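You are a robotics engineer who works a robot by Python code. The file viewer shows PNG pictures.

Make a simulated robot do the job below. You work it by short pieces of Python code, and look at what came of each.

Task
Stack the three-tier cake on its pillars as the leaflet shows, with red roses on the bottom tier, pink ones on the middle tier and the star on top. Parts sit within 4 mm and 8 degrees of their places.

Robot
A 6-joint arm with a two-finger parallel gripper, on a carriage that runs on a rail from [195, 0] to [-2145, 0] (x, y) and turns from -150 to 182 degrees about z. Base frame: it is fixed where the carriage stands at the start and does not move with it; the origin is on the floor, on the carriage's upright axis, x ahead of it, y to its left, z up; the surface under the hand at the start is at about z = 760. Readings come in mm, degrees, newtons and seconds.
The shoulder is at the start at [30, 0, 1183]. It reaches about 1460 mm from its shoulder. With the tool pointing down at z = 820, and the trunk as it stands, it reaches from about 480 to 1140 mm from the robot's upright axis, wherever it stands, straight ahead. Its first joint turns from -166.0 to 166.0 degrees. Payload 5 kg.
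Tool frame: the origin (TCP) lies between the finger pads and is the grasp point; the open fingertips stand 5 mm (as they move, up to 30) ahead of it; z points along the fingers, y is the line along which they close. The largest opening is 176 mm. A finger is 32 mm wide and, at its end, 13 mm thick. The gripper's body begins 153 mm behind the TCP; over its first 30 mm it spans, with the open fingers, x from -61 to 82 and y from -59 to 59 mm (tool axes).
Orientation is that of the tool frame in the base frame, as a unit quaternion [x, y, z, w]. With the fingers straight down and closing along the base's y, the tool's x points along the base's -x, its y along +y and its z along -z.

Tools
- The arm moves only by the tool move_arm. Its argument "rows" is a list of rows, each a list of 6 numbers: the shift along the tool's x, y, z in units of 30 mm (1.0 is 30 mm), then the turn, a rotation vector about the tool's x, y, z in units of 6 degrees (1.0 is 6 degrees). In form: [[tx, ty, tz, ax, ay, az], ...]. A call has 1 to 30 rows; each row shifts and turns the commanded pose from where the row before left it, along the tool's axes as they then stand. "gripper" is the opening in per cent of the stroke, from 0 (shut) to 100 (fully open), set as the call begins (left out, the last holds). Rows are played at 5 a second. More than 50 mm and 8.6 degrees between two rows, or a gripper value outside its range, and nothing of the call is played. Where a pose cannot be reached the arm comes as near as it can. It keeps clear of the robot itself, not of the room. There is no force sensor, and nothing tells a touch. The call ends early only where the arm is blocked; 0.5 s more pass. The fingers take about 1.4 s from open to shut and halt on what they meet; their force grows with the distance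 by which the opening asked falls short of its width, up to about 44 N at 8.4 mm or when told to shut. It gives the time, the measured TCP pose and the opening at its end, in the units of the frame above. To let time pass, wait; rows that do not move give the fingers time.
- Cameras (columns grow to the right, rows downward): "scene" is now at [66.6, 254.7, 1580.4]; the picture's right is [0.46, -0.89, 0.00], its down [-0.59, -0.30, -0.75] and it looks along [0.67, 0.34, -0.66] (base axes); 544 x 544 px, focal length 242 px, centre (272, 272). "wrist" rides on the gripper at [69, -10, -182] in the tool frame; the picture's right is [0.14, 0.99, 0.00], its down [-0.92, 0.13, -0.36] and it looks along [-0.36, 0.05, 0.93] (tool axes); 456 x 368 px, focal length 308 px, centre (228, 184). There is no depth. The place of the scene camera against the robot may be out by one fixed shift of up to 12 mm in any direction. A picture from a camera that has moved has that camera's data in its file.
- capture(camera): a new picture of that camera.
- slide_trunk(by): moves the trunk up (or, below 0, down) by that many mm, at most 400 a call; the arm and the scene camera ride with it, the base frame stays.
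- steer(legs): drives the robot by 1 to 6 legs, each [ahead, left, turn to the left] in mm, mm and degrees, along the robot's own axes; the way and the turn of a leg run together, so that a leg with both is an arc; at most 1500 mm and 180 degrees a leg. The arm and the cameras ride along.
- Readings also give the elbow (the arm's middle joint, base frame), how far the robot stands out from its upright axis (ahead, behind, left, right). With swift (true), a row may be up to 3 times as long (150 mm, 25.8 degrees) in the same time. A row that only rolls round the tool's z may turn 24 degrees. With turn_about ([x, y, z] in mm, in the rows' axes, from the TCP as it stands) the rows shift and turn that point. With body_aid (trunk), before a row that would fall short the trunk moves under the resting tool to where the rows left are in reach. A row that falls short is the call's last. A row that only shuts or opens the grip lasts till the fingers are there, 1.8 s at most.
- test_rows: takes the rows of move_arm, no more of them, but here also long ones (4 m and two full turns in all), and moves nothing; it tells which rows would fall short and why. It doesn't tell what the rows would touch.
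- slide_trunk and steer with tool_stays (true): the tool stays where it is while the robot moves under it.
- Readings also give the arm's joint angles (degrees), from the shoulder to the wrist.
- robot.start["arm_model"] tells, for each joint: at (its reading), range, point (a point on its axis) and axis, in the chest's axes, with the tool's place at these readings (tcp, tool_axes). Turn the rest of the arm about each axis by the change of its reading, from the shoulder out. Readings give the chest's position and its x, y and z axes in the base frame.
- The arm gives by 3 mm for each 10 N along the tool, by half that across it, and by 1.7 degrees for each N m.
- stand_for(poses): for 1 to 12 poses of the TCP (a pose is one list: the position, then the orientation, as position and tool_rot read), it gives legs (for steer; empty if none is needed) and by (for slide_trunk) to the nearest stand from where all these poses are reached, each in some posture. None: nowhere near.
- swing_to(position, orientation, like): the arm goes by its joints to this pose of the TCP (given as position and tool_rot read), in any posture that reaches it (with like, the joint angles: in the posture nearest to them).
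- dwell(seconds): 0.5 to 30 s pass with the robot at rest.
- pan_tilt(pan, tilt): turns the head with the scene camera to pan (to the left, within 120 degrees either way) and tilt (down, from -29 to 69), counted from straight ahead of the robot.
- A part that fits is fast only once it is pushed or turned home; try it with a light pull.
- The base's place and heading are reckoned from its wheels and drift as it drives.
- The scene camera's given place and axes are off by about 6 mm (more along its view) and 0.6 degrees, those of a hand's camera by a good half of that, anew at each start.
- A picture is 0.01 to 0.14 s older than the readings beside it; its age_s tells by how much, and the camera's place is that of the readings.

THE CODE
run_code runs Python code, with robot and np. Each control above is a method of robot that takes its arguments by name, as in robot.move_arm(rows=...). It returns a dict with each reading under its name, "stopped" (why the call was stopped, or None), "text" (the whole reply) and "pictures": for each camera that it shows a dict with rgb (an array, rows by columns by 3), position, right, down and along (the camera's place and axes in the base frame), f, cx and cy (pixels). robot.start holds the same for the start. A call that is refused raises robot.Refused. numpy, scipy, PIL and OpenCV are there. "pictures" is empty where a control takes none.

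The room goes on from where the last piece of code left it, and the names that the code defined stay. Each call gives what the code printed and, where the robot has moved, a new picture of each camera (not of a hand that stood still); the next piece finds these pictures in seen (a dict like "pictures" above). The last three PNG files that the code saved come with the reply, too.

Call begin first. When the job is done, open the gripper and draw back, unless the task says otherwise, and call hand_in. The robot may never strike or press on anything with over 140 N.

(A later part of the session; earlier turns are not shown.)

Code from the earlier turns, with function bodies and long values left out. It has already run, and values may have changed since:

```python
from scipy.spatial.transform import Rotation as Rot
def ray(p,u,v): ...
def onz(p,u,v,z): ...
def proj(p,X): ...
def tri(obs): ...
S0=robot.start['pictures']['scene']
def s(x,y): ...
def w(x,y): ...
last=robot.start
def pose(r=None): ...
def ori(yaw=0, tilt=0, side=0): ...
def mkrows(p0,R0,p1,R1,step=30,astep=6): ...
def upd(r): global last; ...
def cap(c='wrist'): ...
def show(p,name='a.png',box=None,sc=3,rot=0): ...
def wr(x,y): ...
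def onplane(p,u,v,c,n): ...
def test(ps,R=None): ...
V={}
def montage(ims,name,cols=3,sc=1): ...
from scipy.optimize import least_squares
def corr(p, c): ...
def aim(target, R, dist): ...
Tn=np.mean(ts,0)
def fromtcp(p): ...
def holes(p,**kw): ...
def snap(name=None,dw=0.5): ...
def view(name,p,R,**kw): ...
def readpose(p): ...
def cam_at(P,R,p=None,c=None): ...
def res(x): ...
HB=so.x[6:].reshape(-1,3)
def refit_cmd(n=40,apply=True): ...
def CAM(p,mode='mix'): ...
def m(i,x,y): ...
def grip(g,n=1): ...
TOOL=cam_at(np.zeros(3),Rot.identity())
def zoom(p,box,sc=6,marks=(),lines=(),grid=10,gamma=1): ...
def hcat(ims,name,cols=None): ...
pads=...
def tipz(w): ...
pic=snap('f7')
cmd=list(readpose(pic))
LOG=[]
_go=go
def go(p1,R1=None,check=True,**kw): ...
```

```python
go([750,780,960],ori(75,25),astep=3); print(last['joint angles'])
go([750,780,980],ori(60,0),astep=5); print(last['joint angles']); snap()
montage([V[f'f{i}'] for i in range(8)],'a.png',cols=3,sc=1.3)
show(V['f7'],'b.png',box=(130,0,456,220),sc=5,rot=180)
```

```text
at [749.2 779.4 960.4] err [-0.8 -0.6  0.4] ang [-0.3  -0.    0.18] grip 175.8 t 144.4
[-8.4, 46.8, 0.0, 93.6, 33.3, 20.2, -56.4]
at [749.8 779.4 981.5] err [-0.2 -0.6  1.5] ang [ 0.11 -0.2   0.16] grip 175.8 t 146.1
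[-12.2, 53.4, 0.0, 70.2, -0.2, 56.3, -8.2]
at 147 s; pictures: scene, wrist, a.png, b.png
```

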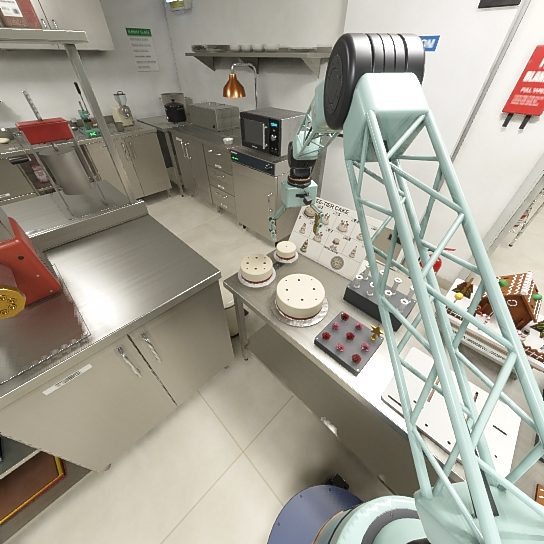

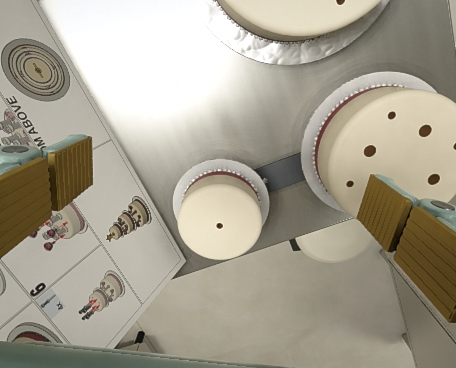

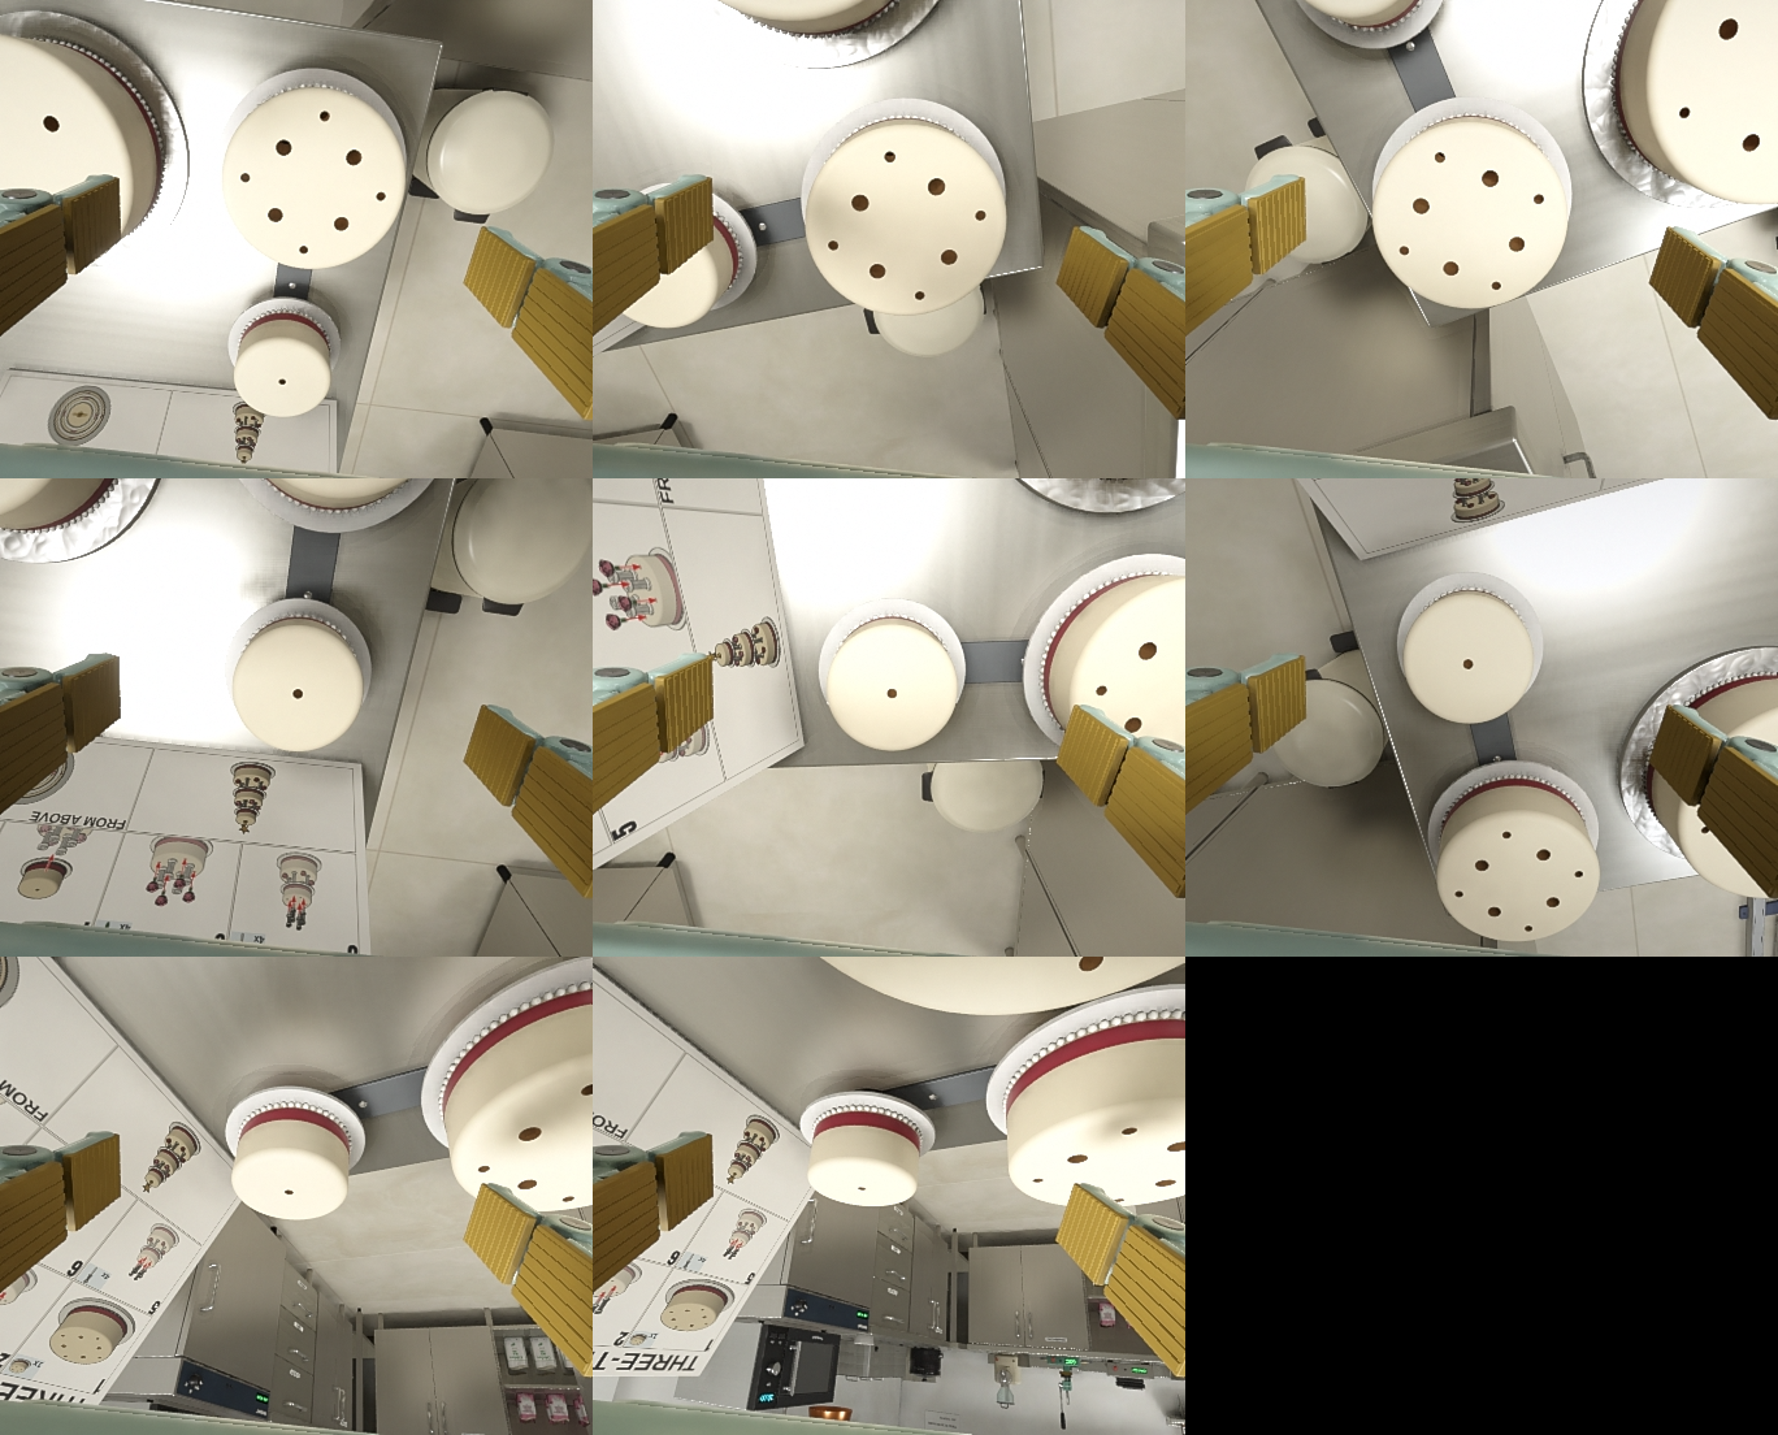

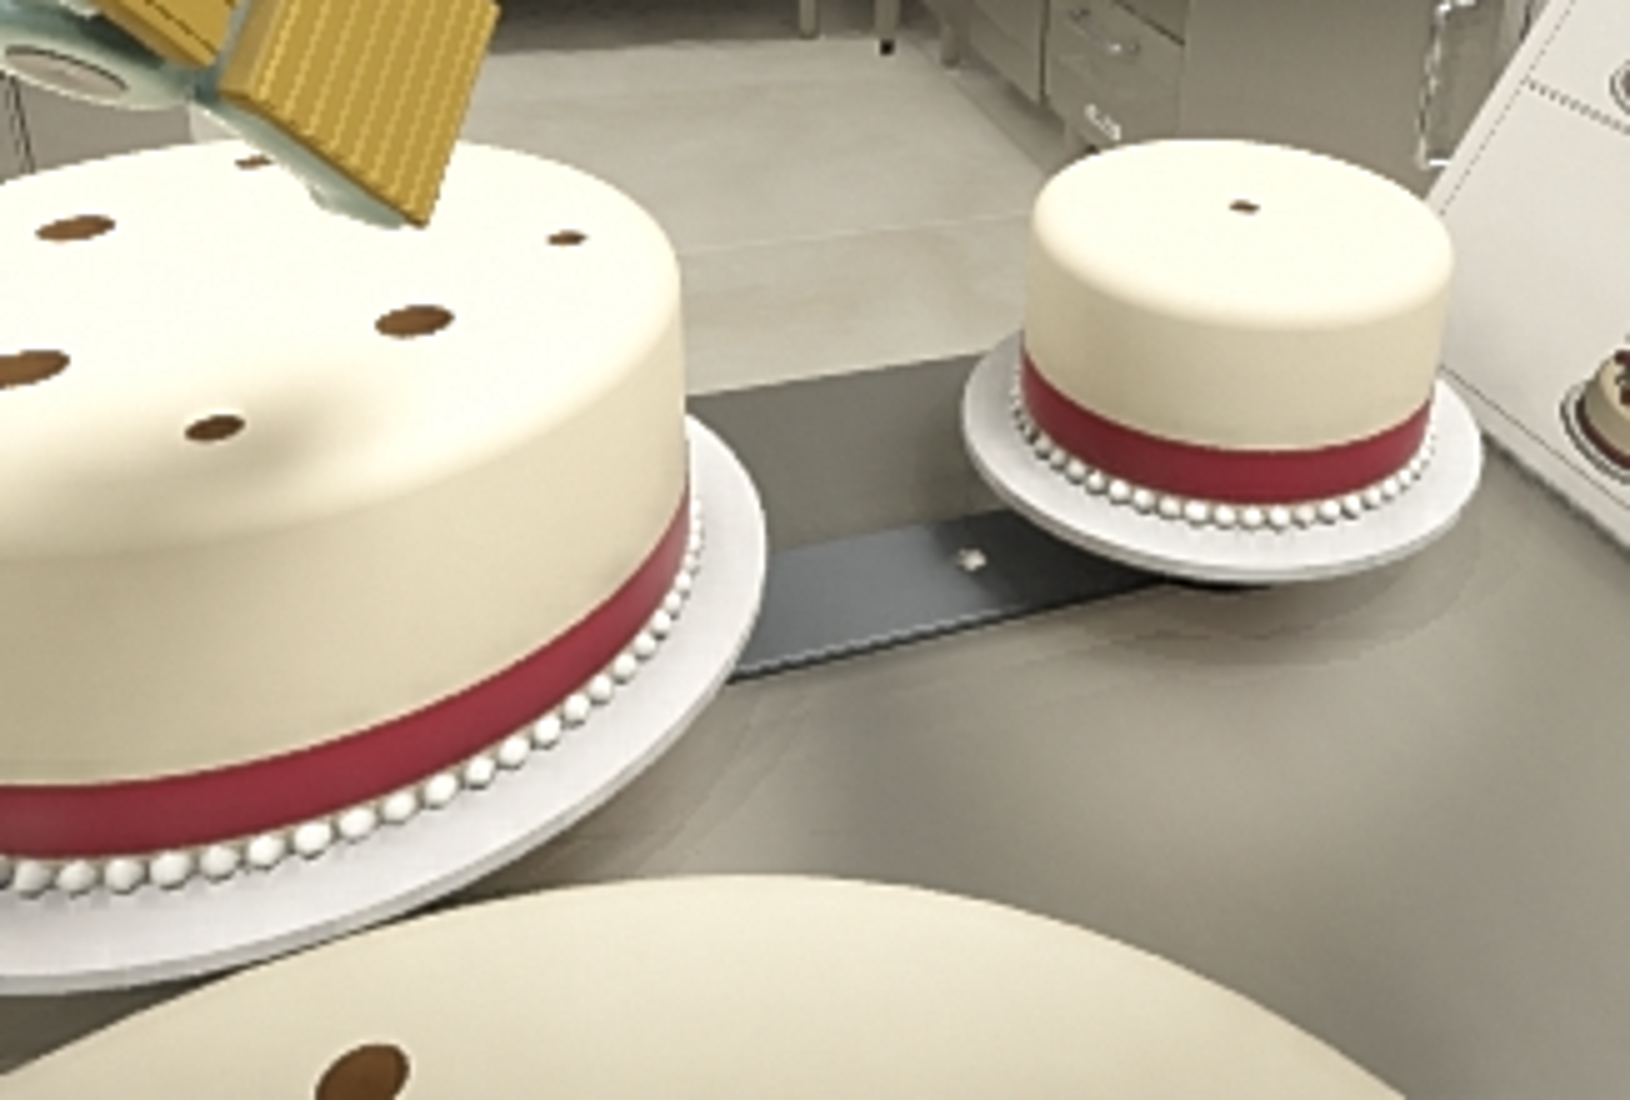

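```python
def tri_holes(X0,names,tol=6,cam=CAM):
    out=[]
    Q={k:cam(V[k]) for k in names}; Hs={k:holes(V[k]) for k in names}
    for X in X0:
        o=[];ds=[]
        for k in names:
            H=Hs[k]
            if len(H)==0: continue
            d=np.linalg.norm(H[:,:2]-proj(Q[k],X),axis=1)
            if d.min()<tol:
                o.append((Q[k],*H[d.argmin(),:2])); v=X-Q[k]['position']; z=v@Q[k]['along']; cs=abs(v[2])/np.linalg.norm(v); ca=z/np.linalg.norm(v)
                ds.append(H[d.argmin(),2]*z/307.6*np.sqrt(ca/cs))
        Y,e=tri(o); print(Y,len(o),'err',np.abs(e).max(),'dia',np.median(ds).round(2)); out.append(Y)
    return np.array(out)
q=CAM(V['f0']);H=holes(q);Xm=np.array([onz(q,u,v,866) for u,v,d in H]);Xm=Xm[np.linalg.norm(Xm[:,:2]-[595,870],axis=1)<75]
c=Xm.mean(0);Xm=Xm[np.argsort((np.degrees(np.arctan2(Xm[:,1]-c[1],Xm[:,0]-c[0]))+20)%360)]
HM=tri_holes(Xm,['f0','f1','f2','f4','f5','f6'],8)
def fitpat(H):
    c=H.mean(0);d=H-c;a=np.degrees(np.arctan2(d[:,1],d[:,0]))-45*np.arange(8);a=(a+180)%360-180;r=np.linalg.norm(d[:,:2],axis=1)
    print('centre',c,'yaw',a.mean().round(2),a.std().round(2),'r rose',r[::2].mean().round(2),'r pillar',r[1::2].mean().round(2)); return c,a.mean()
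MC,MY=fitpat(HM);BC,BY=fitpat(HB)
tri_holes(HB,[k for k in V if k[0] in 'cd'])
SC=tri_holes([np.array([802,874,852.])],['f0','f3','f4','f5','f6','f7'],9)[0]
```

```text
[650.98 872.16 858.72] 5 err 0.9 dia 7.16
[623.59 899.9  857.84] 4 err 0.8 dia 11.86
[596.2  927.44 857.92] 4 err 0.7 dia 7.14
[568.45 900.13 858.01] 4 err 0.7 dia 11.83
[540.9  872.68 858.12] 4 err 0.7 dia 7.18
[568.2  844.97 858.2 ] 4 err 0.7 dia 11.85
[595.55 817.49 858.15] 4 err 0.6 dia 7.26
[623.29 844.75 858.03] 4 err 0.7 dia 11.9
centre [595.89 872.44 858.12] yaw -0.28 0.04 r rose 55.01 r pillar 38.99
centre [616.41 624.36 851.7 ] yaw 1.7 0.02 r rose 77.82 r pillar 55.89
[694.2  626.64 851.88] 18 err 0.9 dia 7.22
[654.77 665.01 851.72] 18 err 0.8 dia 11.96
[614.1  702.13 851.73] 18 err 0.8 dia 7.22
[575.7  662.67 851.7 ] 18 err 1.0 dia 12.0
[538.57 622.03 851.69] 18 err 1.1 dia 7.29
[578.05 583.68 851.64] 18 err 1.0 dia 12.03
[618.71 546.59 851.67] 18 err 1.0 dia 7.18
[657.08 586.04 851.76] 18 err 0.9 dia 11.93
[800.7  871.98 848.24] 4 err 0.4 dia 7.26
at 147 s; pictures: none, as the robot has not moved
```

```python
def circ(c,r,n=90,a0=0,a1=360):
    a=np.radians(np.linspace(a0,a1,n)); return np.array(c)+r*np.stack([np.cos(a),np.sin(a),0*a],1)
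def fit_pts(obs,c0,r0,fix=None):
    # obs: list of (cam,u,v) on a level circle ; returns centre,r
    def f(x):
        c=np.array(x[:3]);
        if fix is not None: c[:2]=fix
        out=[]
        for q,u,v in obs:
            P=onz(q,u,v,c[2]); out.append(np.linalg.norm(P[:2]-c[:2])-x[3])
        return np.array(out)
    s_=least_squares(f,np.r_[c0,r0]); return s_.x,s_.fun
q7=CAM(V['f7']); 
def b7(x,y): return (456-x/5,220-y/5)
print('small board top',fit_pts([(q7,*b7(*a)) for a in [(963,410),(1481,455),(1030,335),(1440,370),(1280,568),(1100,540),(1400,550)]],[800,872,790],60,fix=SC[:2]))
print('small board bot',fit_pts([(q7,*b7(*a)) for a in [(1280,582),(1100,553),(1400,562),(990,480),(1470,505)]],[800,872,790],60,fix=SC[:2]))
print('small ribbon top',fit_pts([(q7,*b7(*a)) for a in [(1024,350),(1100,420),(1200,445),(1300,450),(1400,428),(1431,400)]],[800,872,790],60,fix=SC[:2]))
print('mid board top',fit_pts([(q7,*b7(*a)) for a in [(690,412),(750,480),(766,560),(700,690),(500,840),(250,940),(0,978)]],[800,872,790],90,fix=MC[:2]))
print('mid board bot',fit_pts([(q7,*b7(*a)) for a in [(740,665),(600,800),(500,862),(250,960),(0,998)]],[800,872,790],90,fix=MC[:2]))
print('mid ribbon top',fit_pts([(q7,*b7(*a)) for a in [(687,490),(650,565),(500,670),(250,765),(0,788)]],[800,872,790],70,fix=MC[:2]))
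ims=[]
for k in ['f0','f1','f3','f6']:
    q=CAM(V[k]); ims.append(zoom(q,(100,0,456,330),3,lines=[proj(q,circ([*MC[:2],851],75)),proj(q,circ([*MC[:2],798],88)),proj(q,circ([*SC[:2],842],50)),proj(q,circ([*SC[:2],798],63))],grid=0))
hcat(ims,'a.png',2)
```

```text
small board top (array([ 800.  , -552.12,  792.58,   63.91]), array([ 0.18, -0.43, -2.79,  2.72, -0.35, -0.24,  0.9 ]))
small board bot (array([  800.  , 10840.75,   789.05,    63.65]), array([-0.03, -0.34,  0.96, -0.78,  0.2 ]))
small ribbon top (array([  800.  , 13689.31,   813.33,    51.27]), array([-0.44,  0.73, -0.63, -0.31,  0.72, -0.07]))
mid board top (array([  800.  , 10851.8 ,   794.53,    90.05]), array([ 0.32, -0.49,  0.05, -0.26, -0.67,  0.21,  0.83]))
mid board bot (array([ 800.  , 8000.44,  793.53,   92.8 ]), array([-0.03, -0.4 , -0.22,  0.19,  0.46]))
mid ribbon top (array([   800.  , -26194.61,    814.18,     76.37]), array([-0.42,  0.96, -0.59,  0.23, -0.18]))
at 147 s; pictures: none, as the robot has not moved
```

View /workdir/runs/start0/a.png

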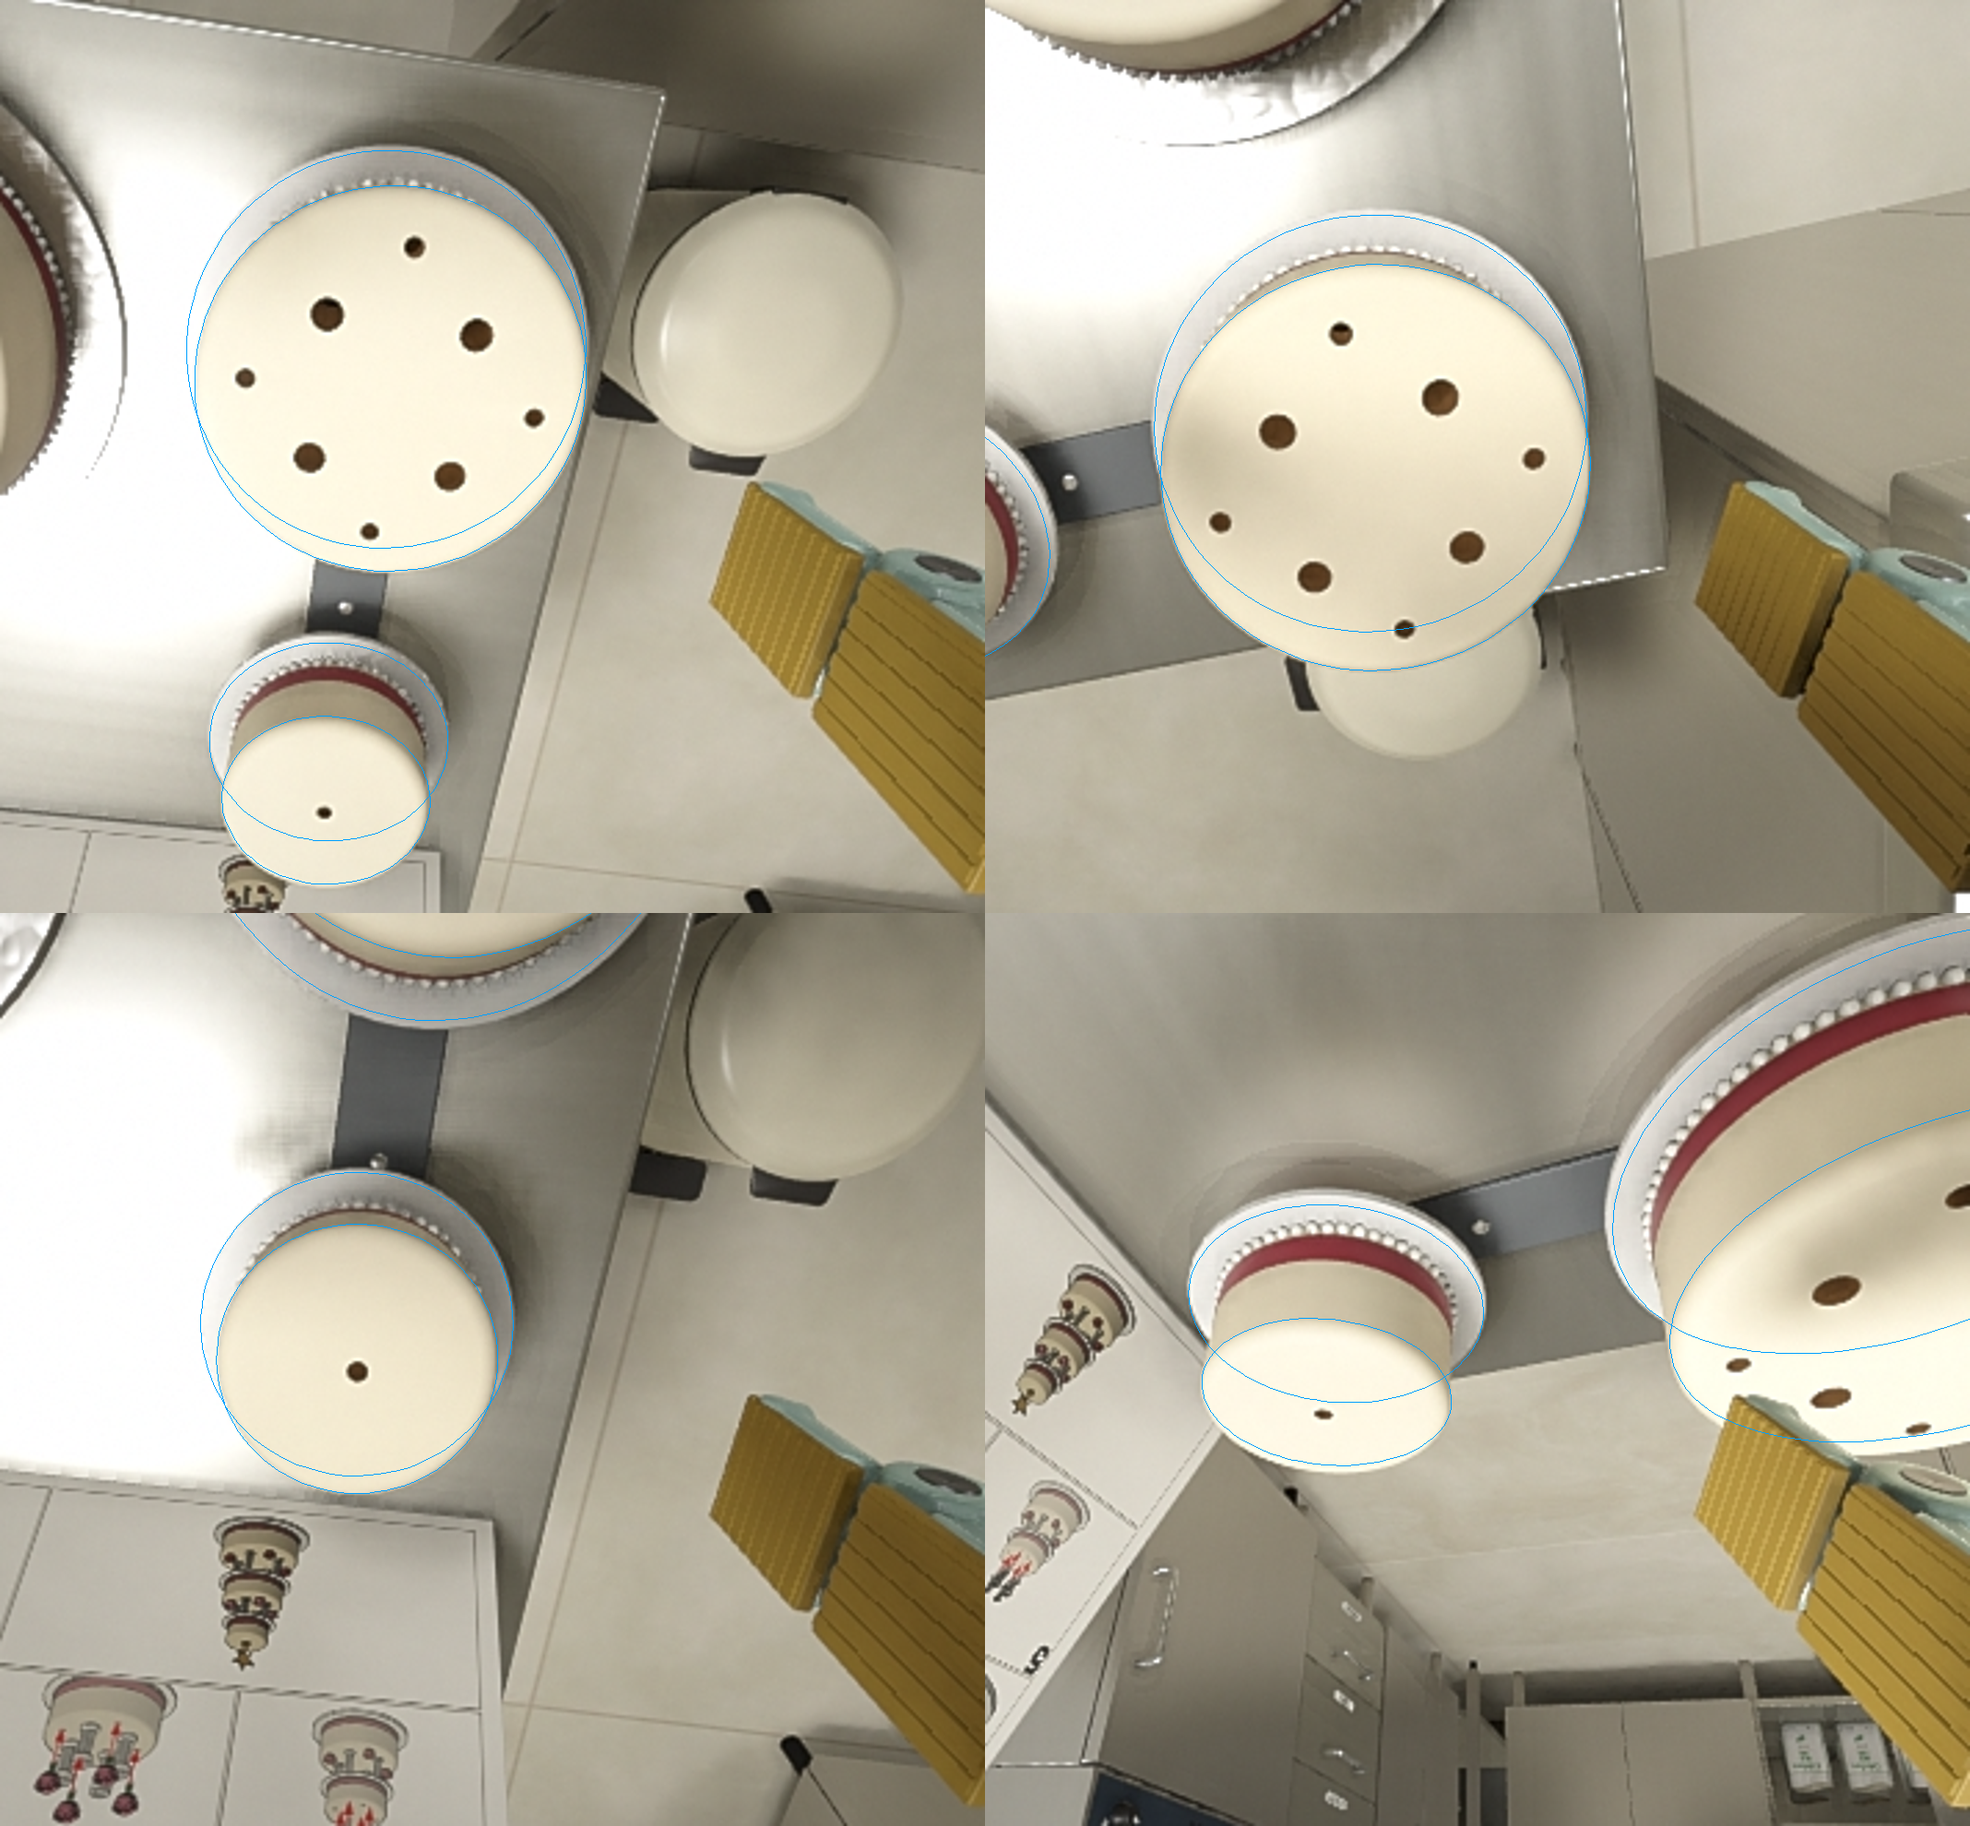

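```python
S1=cap('scene')
print('counter corner',tri([(S0,166,298),(S1,220.5,272.5)]))
print('table corner',tri([(S0,170,307),(S1,223.5,281)]), onz(CAM(V['f0']),442/1.3,42/1.3,760))
AM=robot.start['arm_model']; JI=[0,1,3,4,5,6]
def fk(qd,full=False):
    R=Rot.identity();t=np.zeros(3);pts=[]
    for j in JI:
        pt=R.apply(AM['point'][j])+t; ax=R.apply(AM['axis'][j]); ax/=np.linalg.norm(ax); pts.append(pt)
        dR=Rot.from_rotvec(ax*(qd[j]-AM['at'][j]),degrees=True); t=dR.apply(t-pt)+pt; R=dR*R
    Cp=np.array(last['chest position']);CR=Rot.from_matrix(np.array(last['chest axes']).T)
    P=CR.apply(R.apply(AM['tcp'])+t)+Cp; RR=CR*R*Rot.from_matrix(np.array(AM['tool_axes']).T)
    if full: return P,RR,CR.apply(np.array(pts))+Cp
    return P,RR
print(fk(last['joint angles'])[0],last['position'])
def ik(P,R,q0):
    q0=np.array(q0,float)
    def f(x):
        q=q0.copy();q[JI]=x;p,r=fk(q);return np.r_[p-P,(r*R.inv()).as_rotvec(degrees=True)*5,(x-q0[JI])*0.01]
    s_=least_squares(f,q0[JI]);q=q0.copy();q[JI]=s_.x;return q
def simpath(ws,n=8):
    q=last['joint angles'];p0,R0=cmd
    for p1,R1 in ws:
        p1=np.array(p1,float);rv=(R0.inv()*R1).as_rotvec();qs=[]
        for t in np.linspace(0,1,n+1)[1:]:
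            q=ik(p0+(p1-p0)*t,R0*Rot.from_rotvec(rv*t),q);qs.append(q)
        P,R,pts=fk(q,True);print('tcp',p1.round(),'q',q[JI].round(),'min|q5|',np.abs(np.array(qs)[:,5]).min().round(),'elbow',pts[2].round(),'wrist',pts[4].round(),'cam',(P+R.apply(Tn)).round())
        p0,R0=p1,R1
def camto(cpos,R): return np.array(cpos)-R.apply(TOOL['position'])
R=ori(40,75)
simpath([([620,620,1050],ori(40,0)),([560,690,1000],ori(40,40)),(camto([290,610,900],R),R),(camto([290,610,775],R),R)])
```

```text
counter corner (array([409.45, 854.54, 945.15]), [array([-0.5,  0.3]), array([ 0.4, -0.2])])
table corner (array([416.34, 860.69, 888.38]), [array([ 0.1, -0.1]), array([-0.1,  0. ])]) [467.57 977.25 760.  ]
[749.83 779.72 980.71] [749.9, 779.5, 981.3]
tcp [ 620.  620. 1050.] q [-12.  35. 102.  -0.  43.  12.] min|q5| 43.0 elbow [ 402.  340. 1695.] wrist [ 620.  620. 1383.] cam [ 574.  568. 1233.]
tcp [ 560.  690. 1000.] q [ -26.   35.  129. -141.   26.  164.] min|q5| 9.0 elbow [ 322.  391. 1693.] wrist [ 396.  552. 1255.] cam [ 436.  573. 1096.]
tcp [431. 743. 919.] q [ -47.   60.  134. -135.   84.  190.] min|q5| 34.0 elbow [ 189.  602. 1474.] wrist [ 185.  536. 1006.] cam [288. 610. 900.]
tcp [431. 743. 794.] q [ -47.   72.  127. -135.   89.  194.] min|q5| 85.0 elbow [ 192.  651. 1339.] wrist [185. 536. 881.] cam [288. 610. 775.]
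at 147 s; pictures: none, as the robot has not moved
```

```python
print(tri([(CAM(V['f1']),*m(1,1148,233)),(CAM(V['f2']),*m(2,1517,410))]))
print(tri([(S1,220.5,272.5),(CAM(V['f2']),*m(2,1517,410))]))
R=ori(40,85); Pl=camto([335,650,776],R); Ph=Pl+[0,0,220]
q=ik(Ph,R,[-40,55,0,130,45,-90,10]);print(q,fk(q,True)[2]); qh=q
q=ik(Pl,R,q);print(Pl,q,fk(q,True)[2])
go([560,700,1080],ori(40)); snap()
```

```text
(array([442.49, 895.2 , 887.88]), [array([-1.1, -1. ]), array([-0.5,  1.1])])
(array([439.  , 900.4 , 889.89]), [array([1.5, 1. ]), array([-3.7,  6.3])])
[-43.6   51.98   0.   132.19  43.18 -88.05   2.86] [[ 153.26   19.08 1007.6 ]
 [ 153.26   19.08 1185.6 ]
 [ 215.69  554.96 1550.23]
 [ 219.64  588.65 1396.84]
 [ 216.97  565.53 1077.72]
 [ 270.44  610.28 1071.59]]
[471.13 778.71 828.67] [-43.6   73.91   0.   122.1   43.52 -96.67  10.99] [[ 153.26   19.08 1007.6 ]
 [ 153.26   19.08 1185.6 ]
 [ 226.94  651.45 1322.35]
 [ 227.15  653.17 1165.27]
 [ 216.97  565.53  857.71]
 [ 270.44  610.28  851.59]]
at [ 559.   697.2 1079.6] err [-1.  -2.8 -0.4] ang [ 0.09 -0.58  0.24] grip 175.8 t 148.6
at 149 s; pictures: scene, wrist
```

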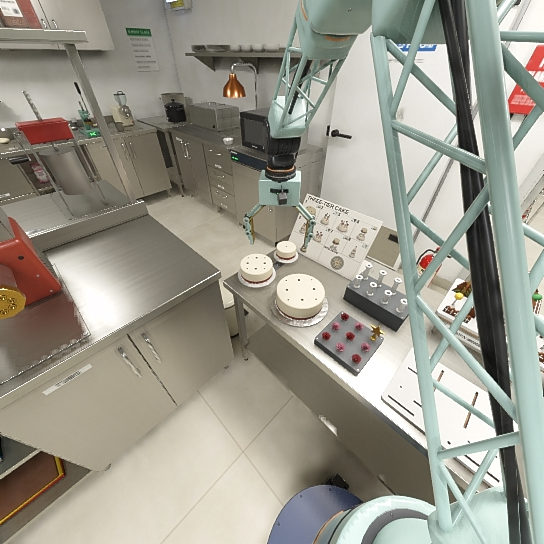

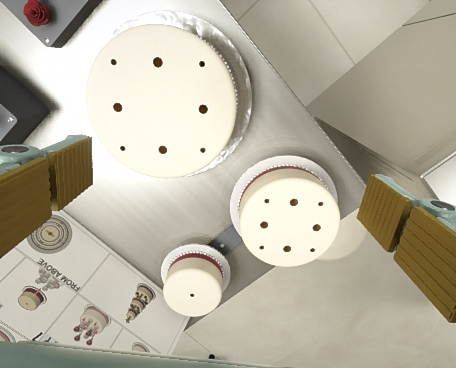

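```python
grip(0)
def swing(P,R,like):
    global cmd,LOG
    r=upd(robot.swing_to(position=[float(x) for x in P],orientation=[float(x) for x in R.as_quat()],like=[float(x) for x in like]))
    print(r['position'],r['joint angles']); cmd=[np.array(P,float),R]; LOG=[]
swing(Ph,R,qh)
go(Pl+[0,0,100],R); g0=snap('g0'); show(g0,'a.png',rot=180)
```

```text
[472.5, 779.6, 1048.9] [-43.6, 52.0, 0.0, 132.1, 43.3, -87.9, 2.7]
at [470.8 779.1 928.2] err [-0.33  0.39 -0.47] ang [ 0.14 -0.38 -0.2 ] grip 0.2 t 158.0
at 158 s; pictures: scene, wrist, a.png
```

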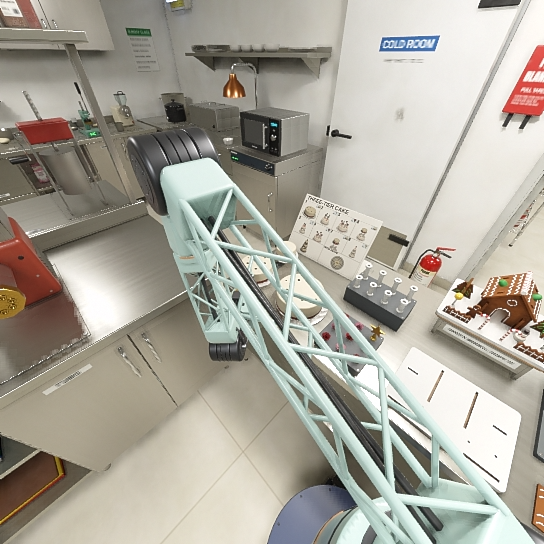

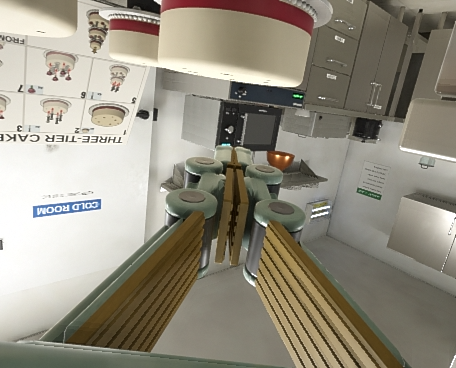

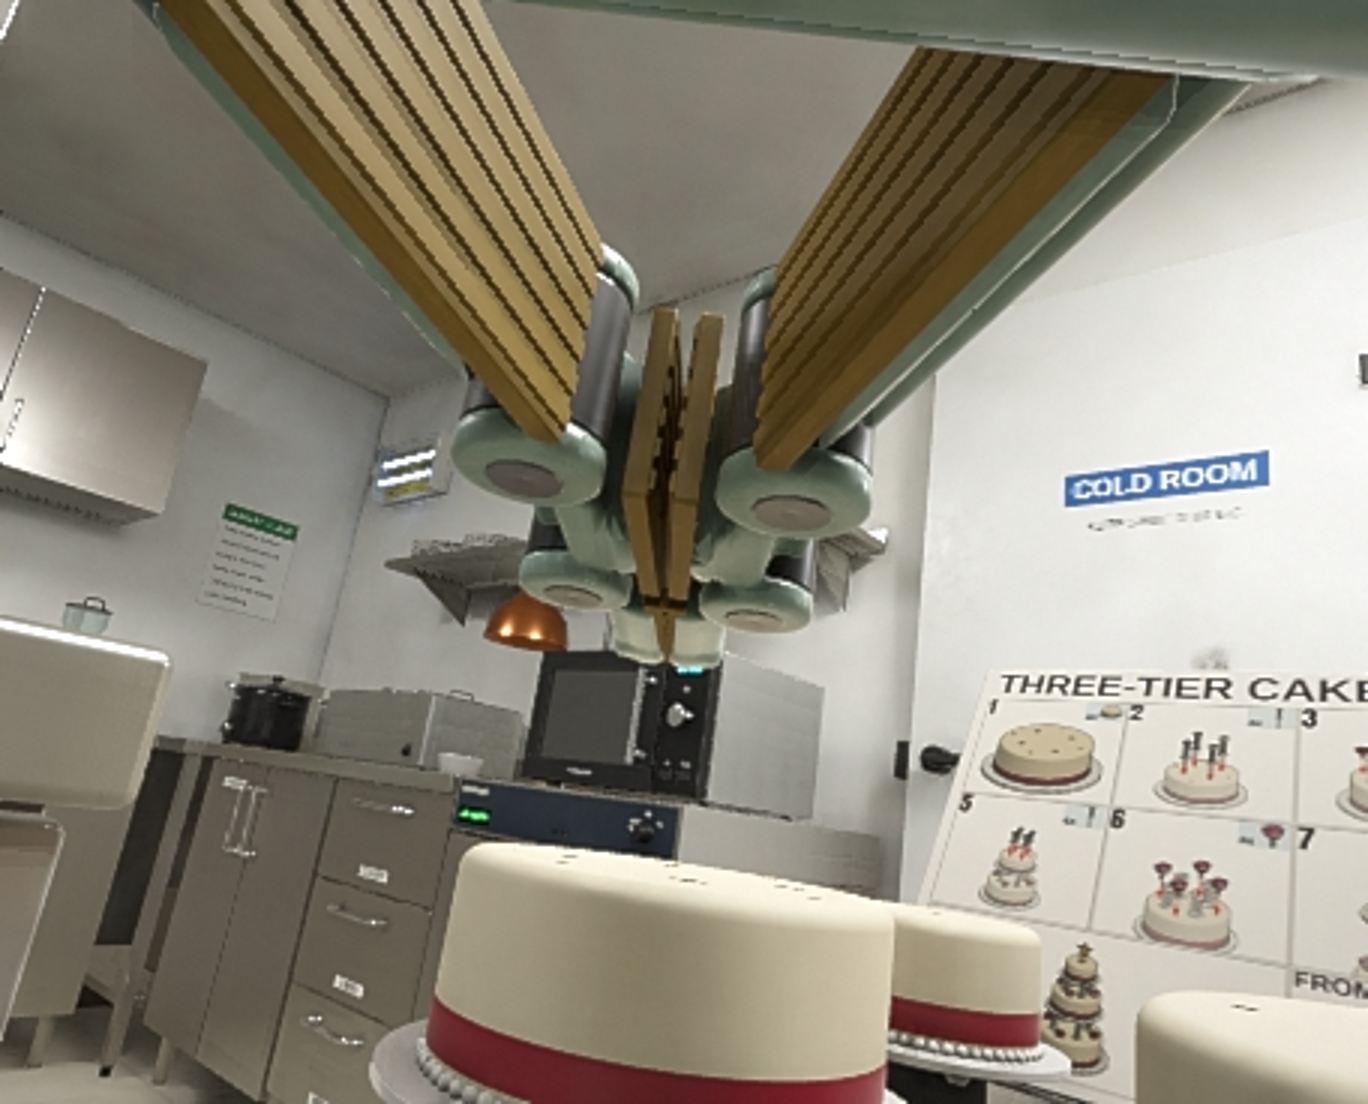

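```python
g1=view('g1',Pl,R,step=20)
show(g1,'a.png',rot=180,box=(60,30,360,170),sc=6)
g2=view('g2',Pl+[-45,25,-3],ori(30,85),step=15)
show(g2,'b.png',rot=180,box=(60,30,360,170),sc=6)
```

```text
at [469.5 778.1 827.8] err [-1.63 -0.61 -0.87] ang [ 0.   -0.26 -0.28] grip 0.2 t 159.9
at [425.5 805.1 825.4] err [-0.63  1.39 -0.27] ang [ 0.   -0.05 -0.14] grip 0.2 t 161.6
at 162 s; pictures: scene, wrist, a.png, b.png
```

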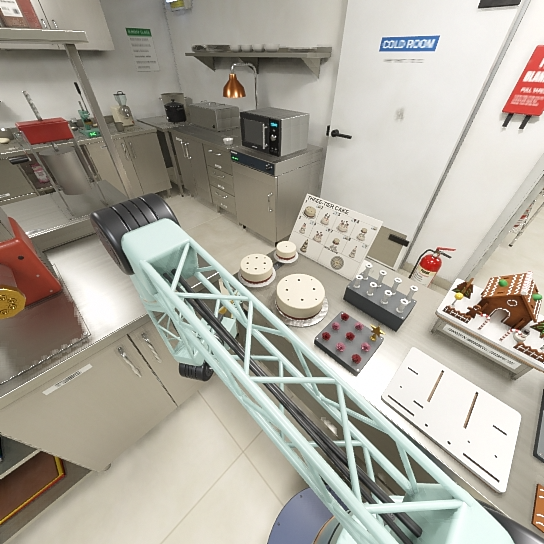

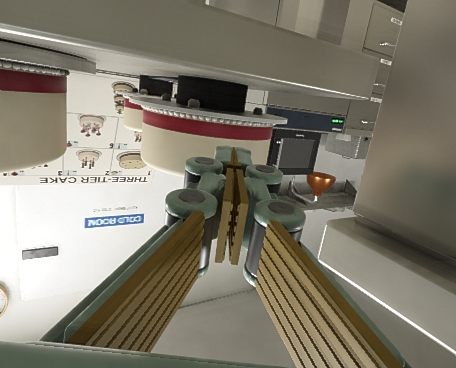

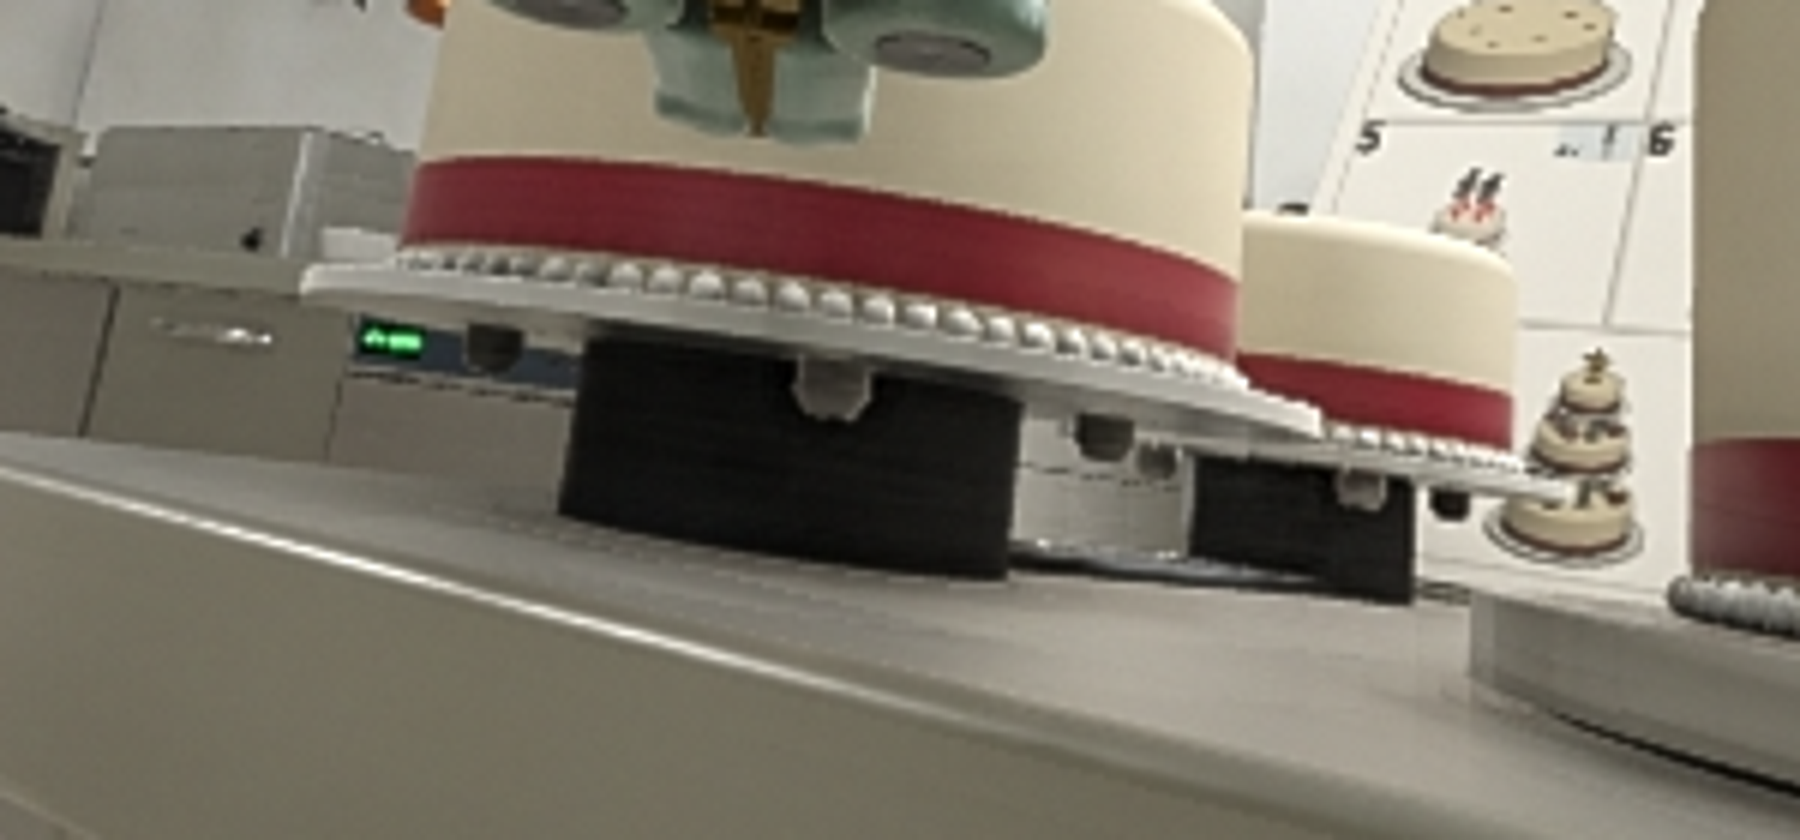

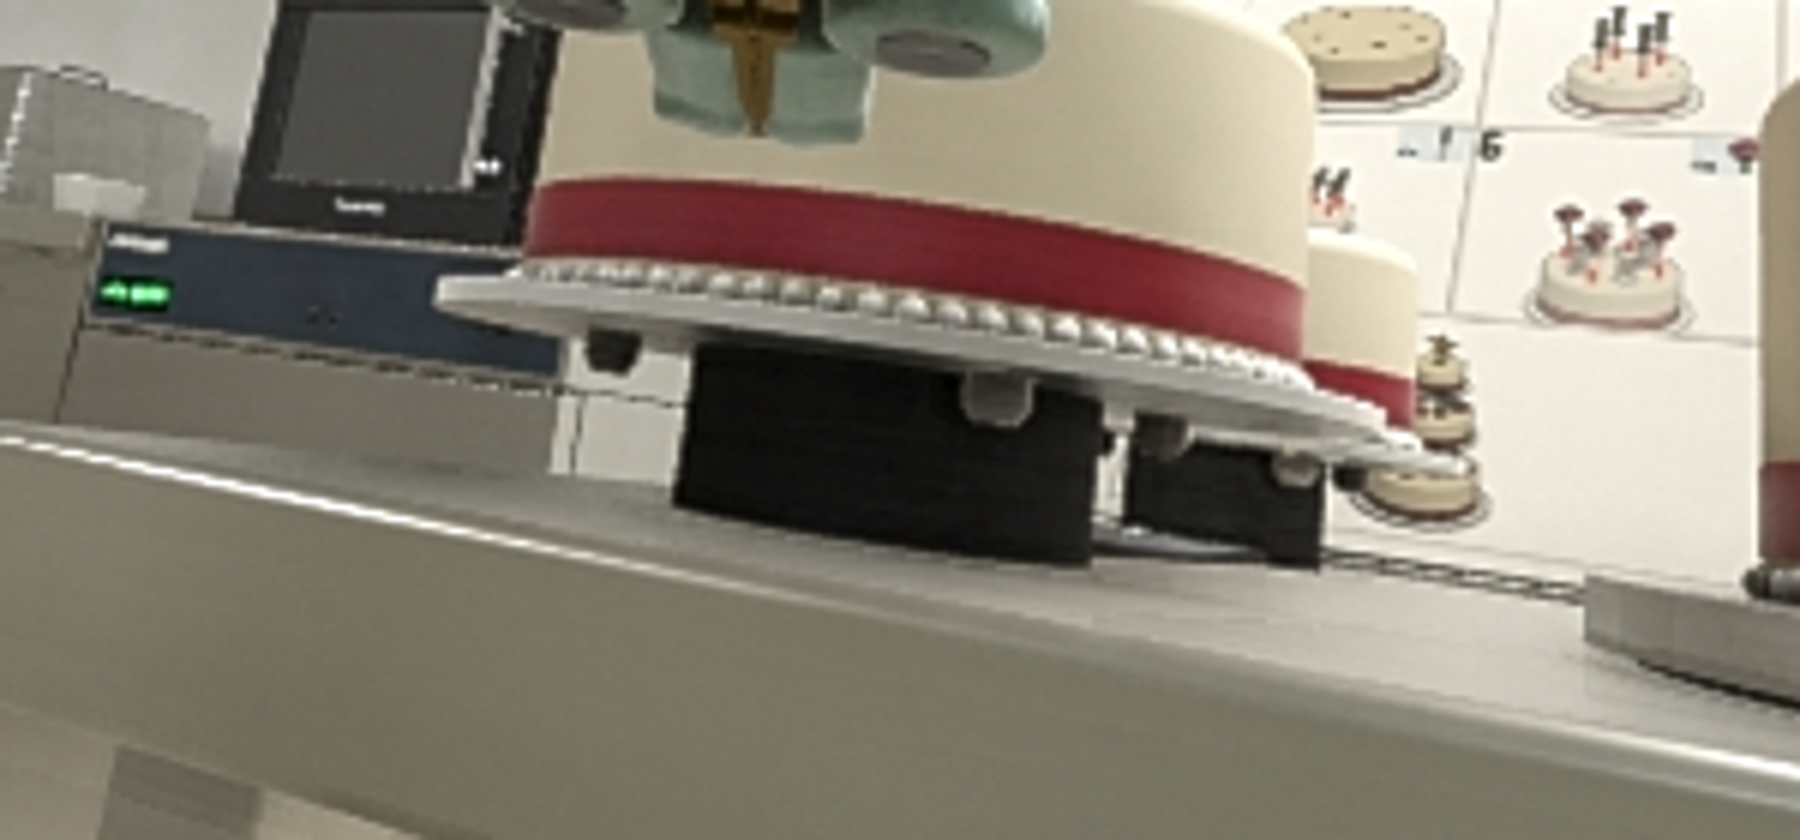

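```python
g3=view('g3',Pl+[-5,-25,0],ori(38,85),step=15)
show(g3,'c.png',rot=180,box=(60,30,360,170),sc=6)
def gb(x,y): return (360-x/6,170-y/6)
def pegfit(name,c,r,obs):
    q=CAM(V[name],'read')
    def f(x):
        out=[]
        for a,(u,v) in obs:
            aa=np.radians(a+x[0]); P=np.array([c[0]+r*np.cos(aa),c[1]+r*np.sin(aa),x[1]])
            out+=list(proj(q,P)+[x[2],0]-gb(u,v))
        return out
    s_=least_squares(f,[0,782,0]);print(name,s_.x,s_.fun)
pegfit('g1',MC,56,[(135,(494,371)),(225,(830,421)),(315,(1103,461))])
pegfit('g1',SC,39,[(135,(1155,479)),(225,(1360,509)),(315,(1449,519))])
pegfit('g2',MC,56,[(135,(611,374)),(225,(995,428)),(315,(1162,457))])
pegfit('g2',SC,39,[(225,(1294,486)),(315,(1349,490))])
q=CAM(V['g1'],'read')
def hz(q,u,v,xy):
    o,d=ray(q,u,v); t=((np.array(xy[:2])-o[:2])@d[:2])/(d[:2]@d[:2]); return o+t*d
e=MC[:2]+56*np.array([-.707,-.707]); print([hz(q,*gb(*a),e) for a in [(796,375),(871,383),(835,355),(830,421),(812,417),(850,421)]])
print([hz(q,*gb(*a),MC) for a in [(303,268),(301,292),(1320,410),(1318,435),(560,512),(1007,575)]])
```

```text
at [466.4 754.3 826. ] err [ 0.27  0.59 -2.67] ang [ 0.14  0.1  -0.19] grip 0.2 t 163.5
g1 [  0.02 781.55  -0.31] [ 0.67 -0.66 -0.18  0.75 -0.49 -0.19]
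g1 [  0.42 781.71   0.86] [ 0.09 -0.09 -0.1   0.41  0.   -0.36]
g2 [ -0.19 782.16  -0.  ] [ 0.19 -0.66 -0.12  0.51 -0.07  0.09]
g2 [  0.02 782.72   0.86] [-0.07  0.5   0.07 -0.54]
[array([552.57, 837.21, 786.89]), array([559.8 , 828.41, 787.24]), array([556.13, 833.05, 790.61]), array([556.44, 832.68, 780.92]), array([554.67, 834.79, 781.14]), array([558.31, 830.35, 781.32])]
[array([521.33, 923.53, 794.47]), array([521.8 , 923.37, 790.48]), array([634.04, 791.41, 794.28]), array([634.02, 791.52, 790.2 ]), array([567.09, 899.38, 760.32]), array([617.86, 839.51, 760.45])]
at 164 s; pictures: scene, wrist, c.png
```

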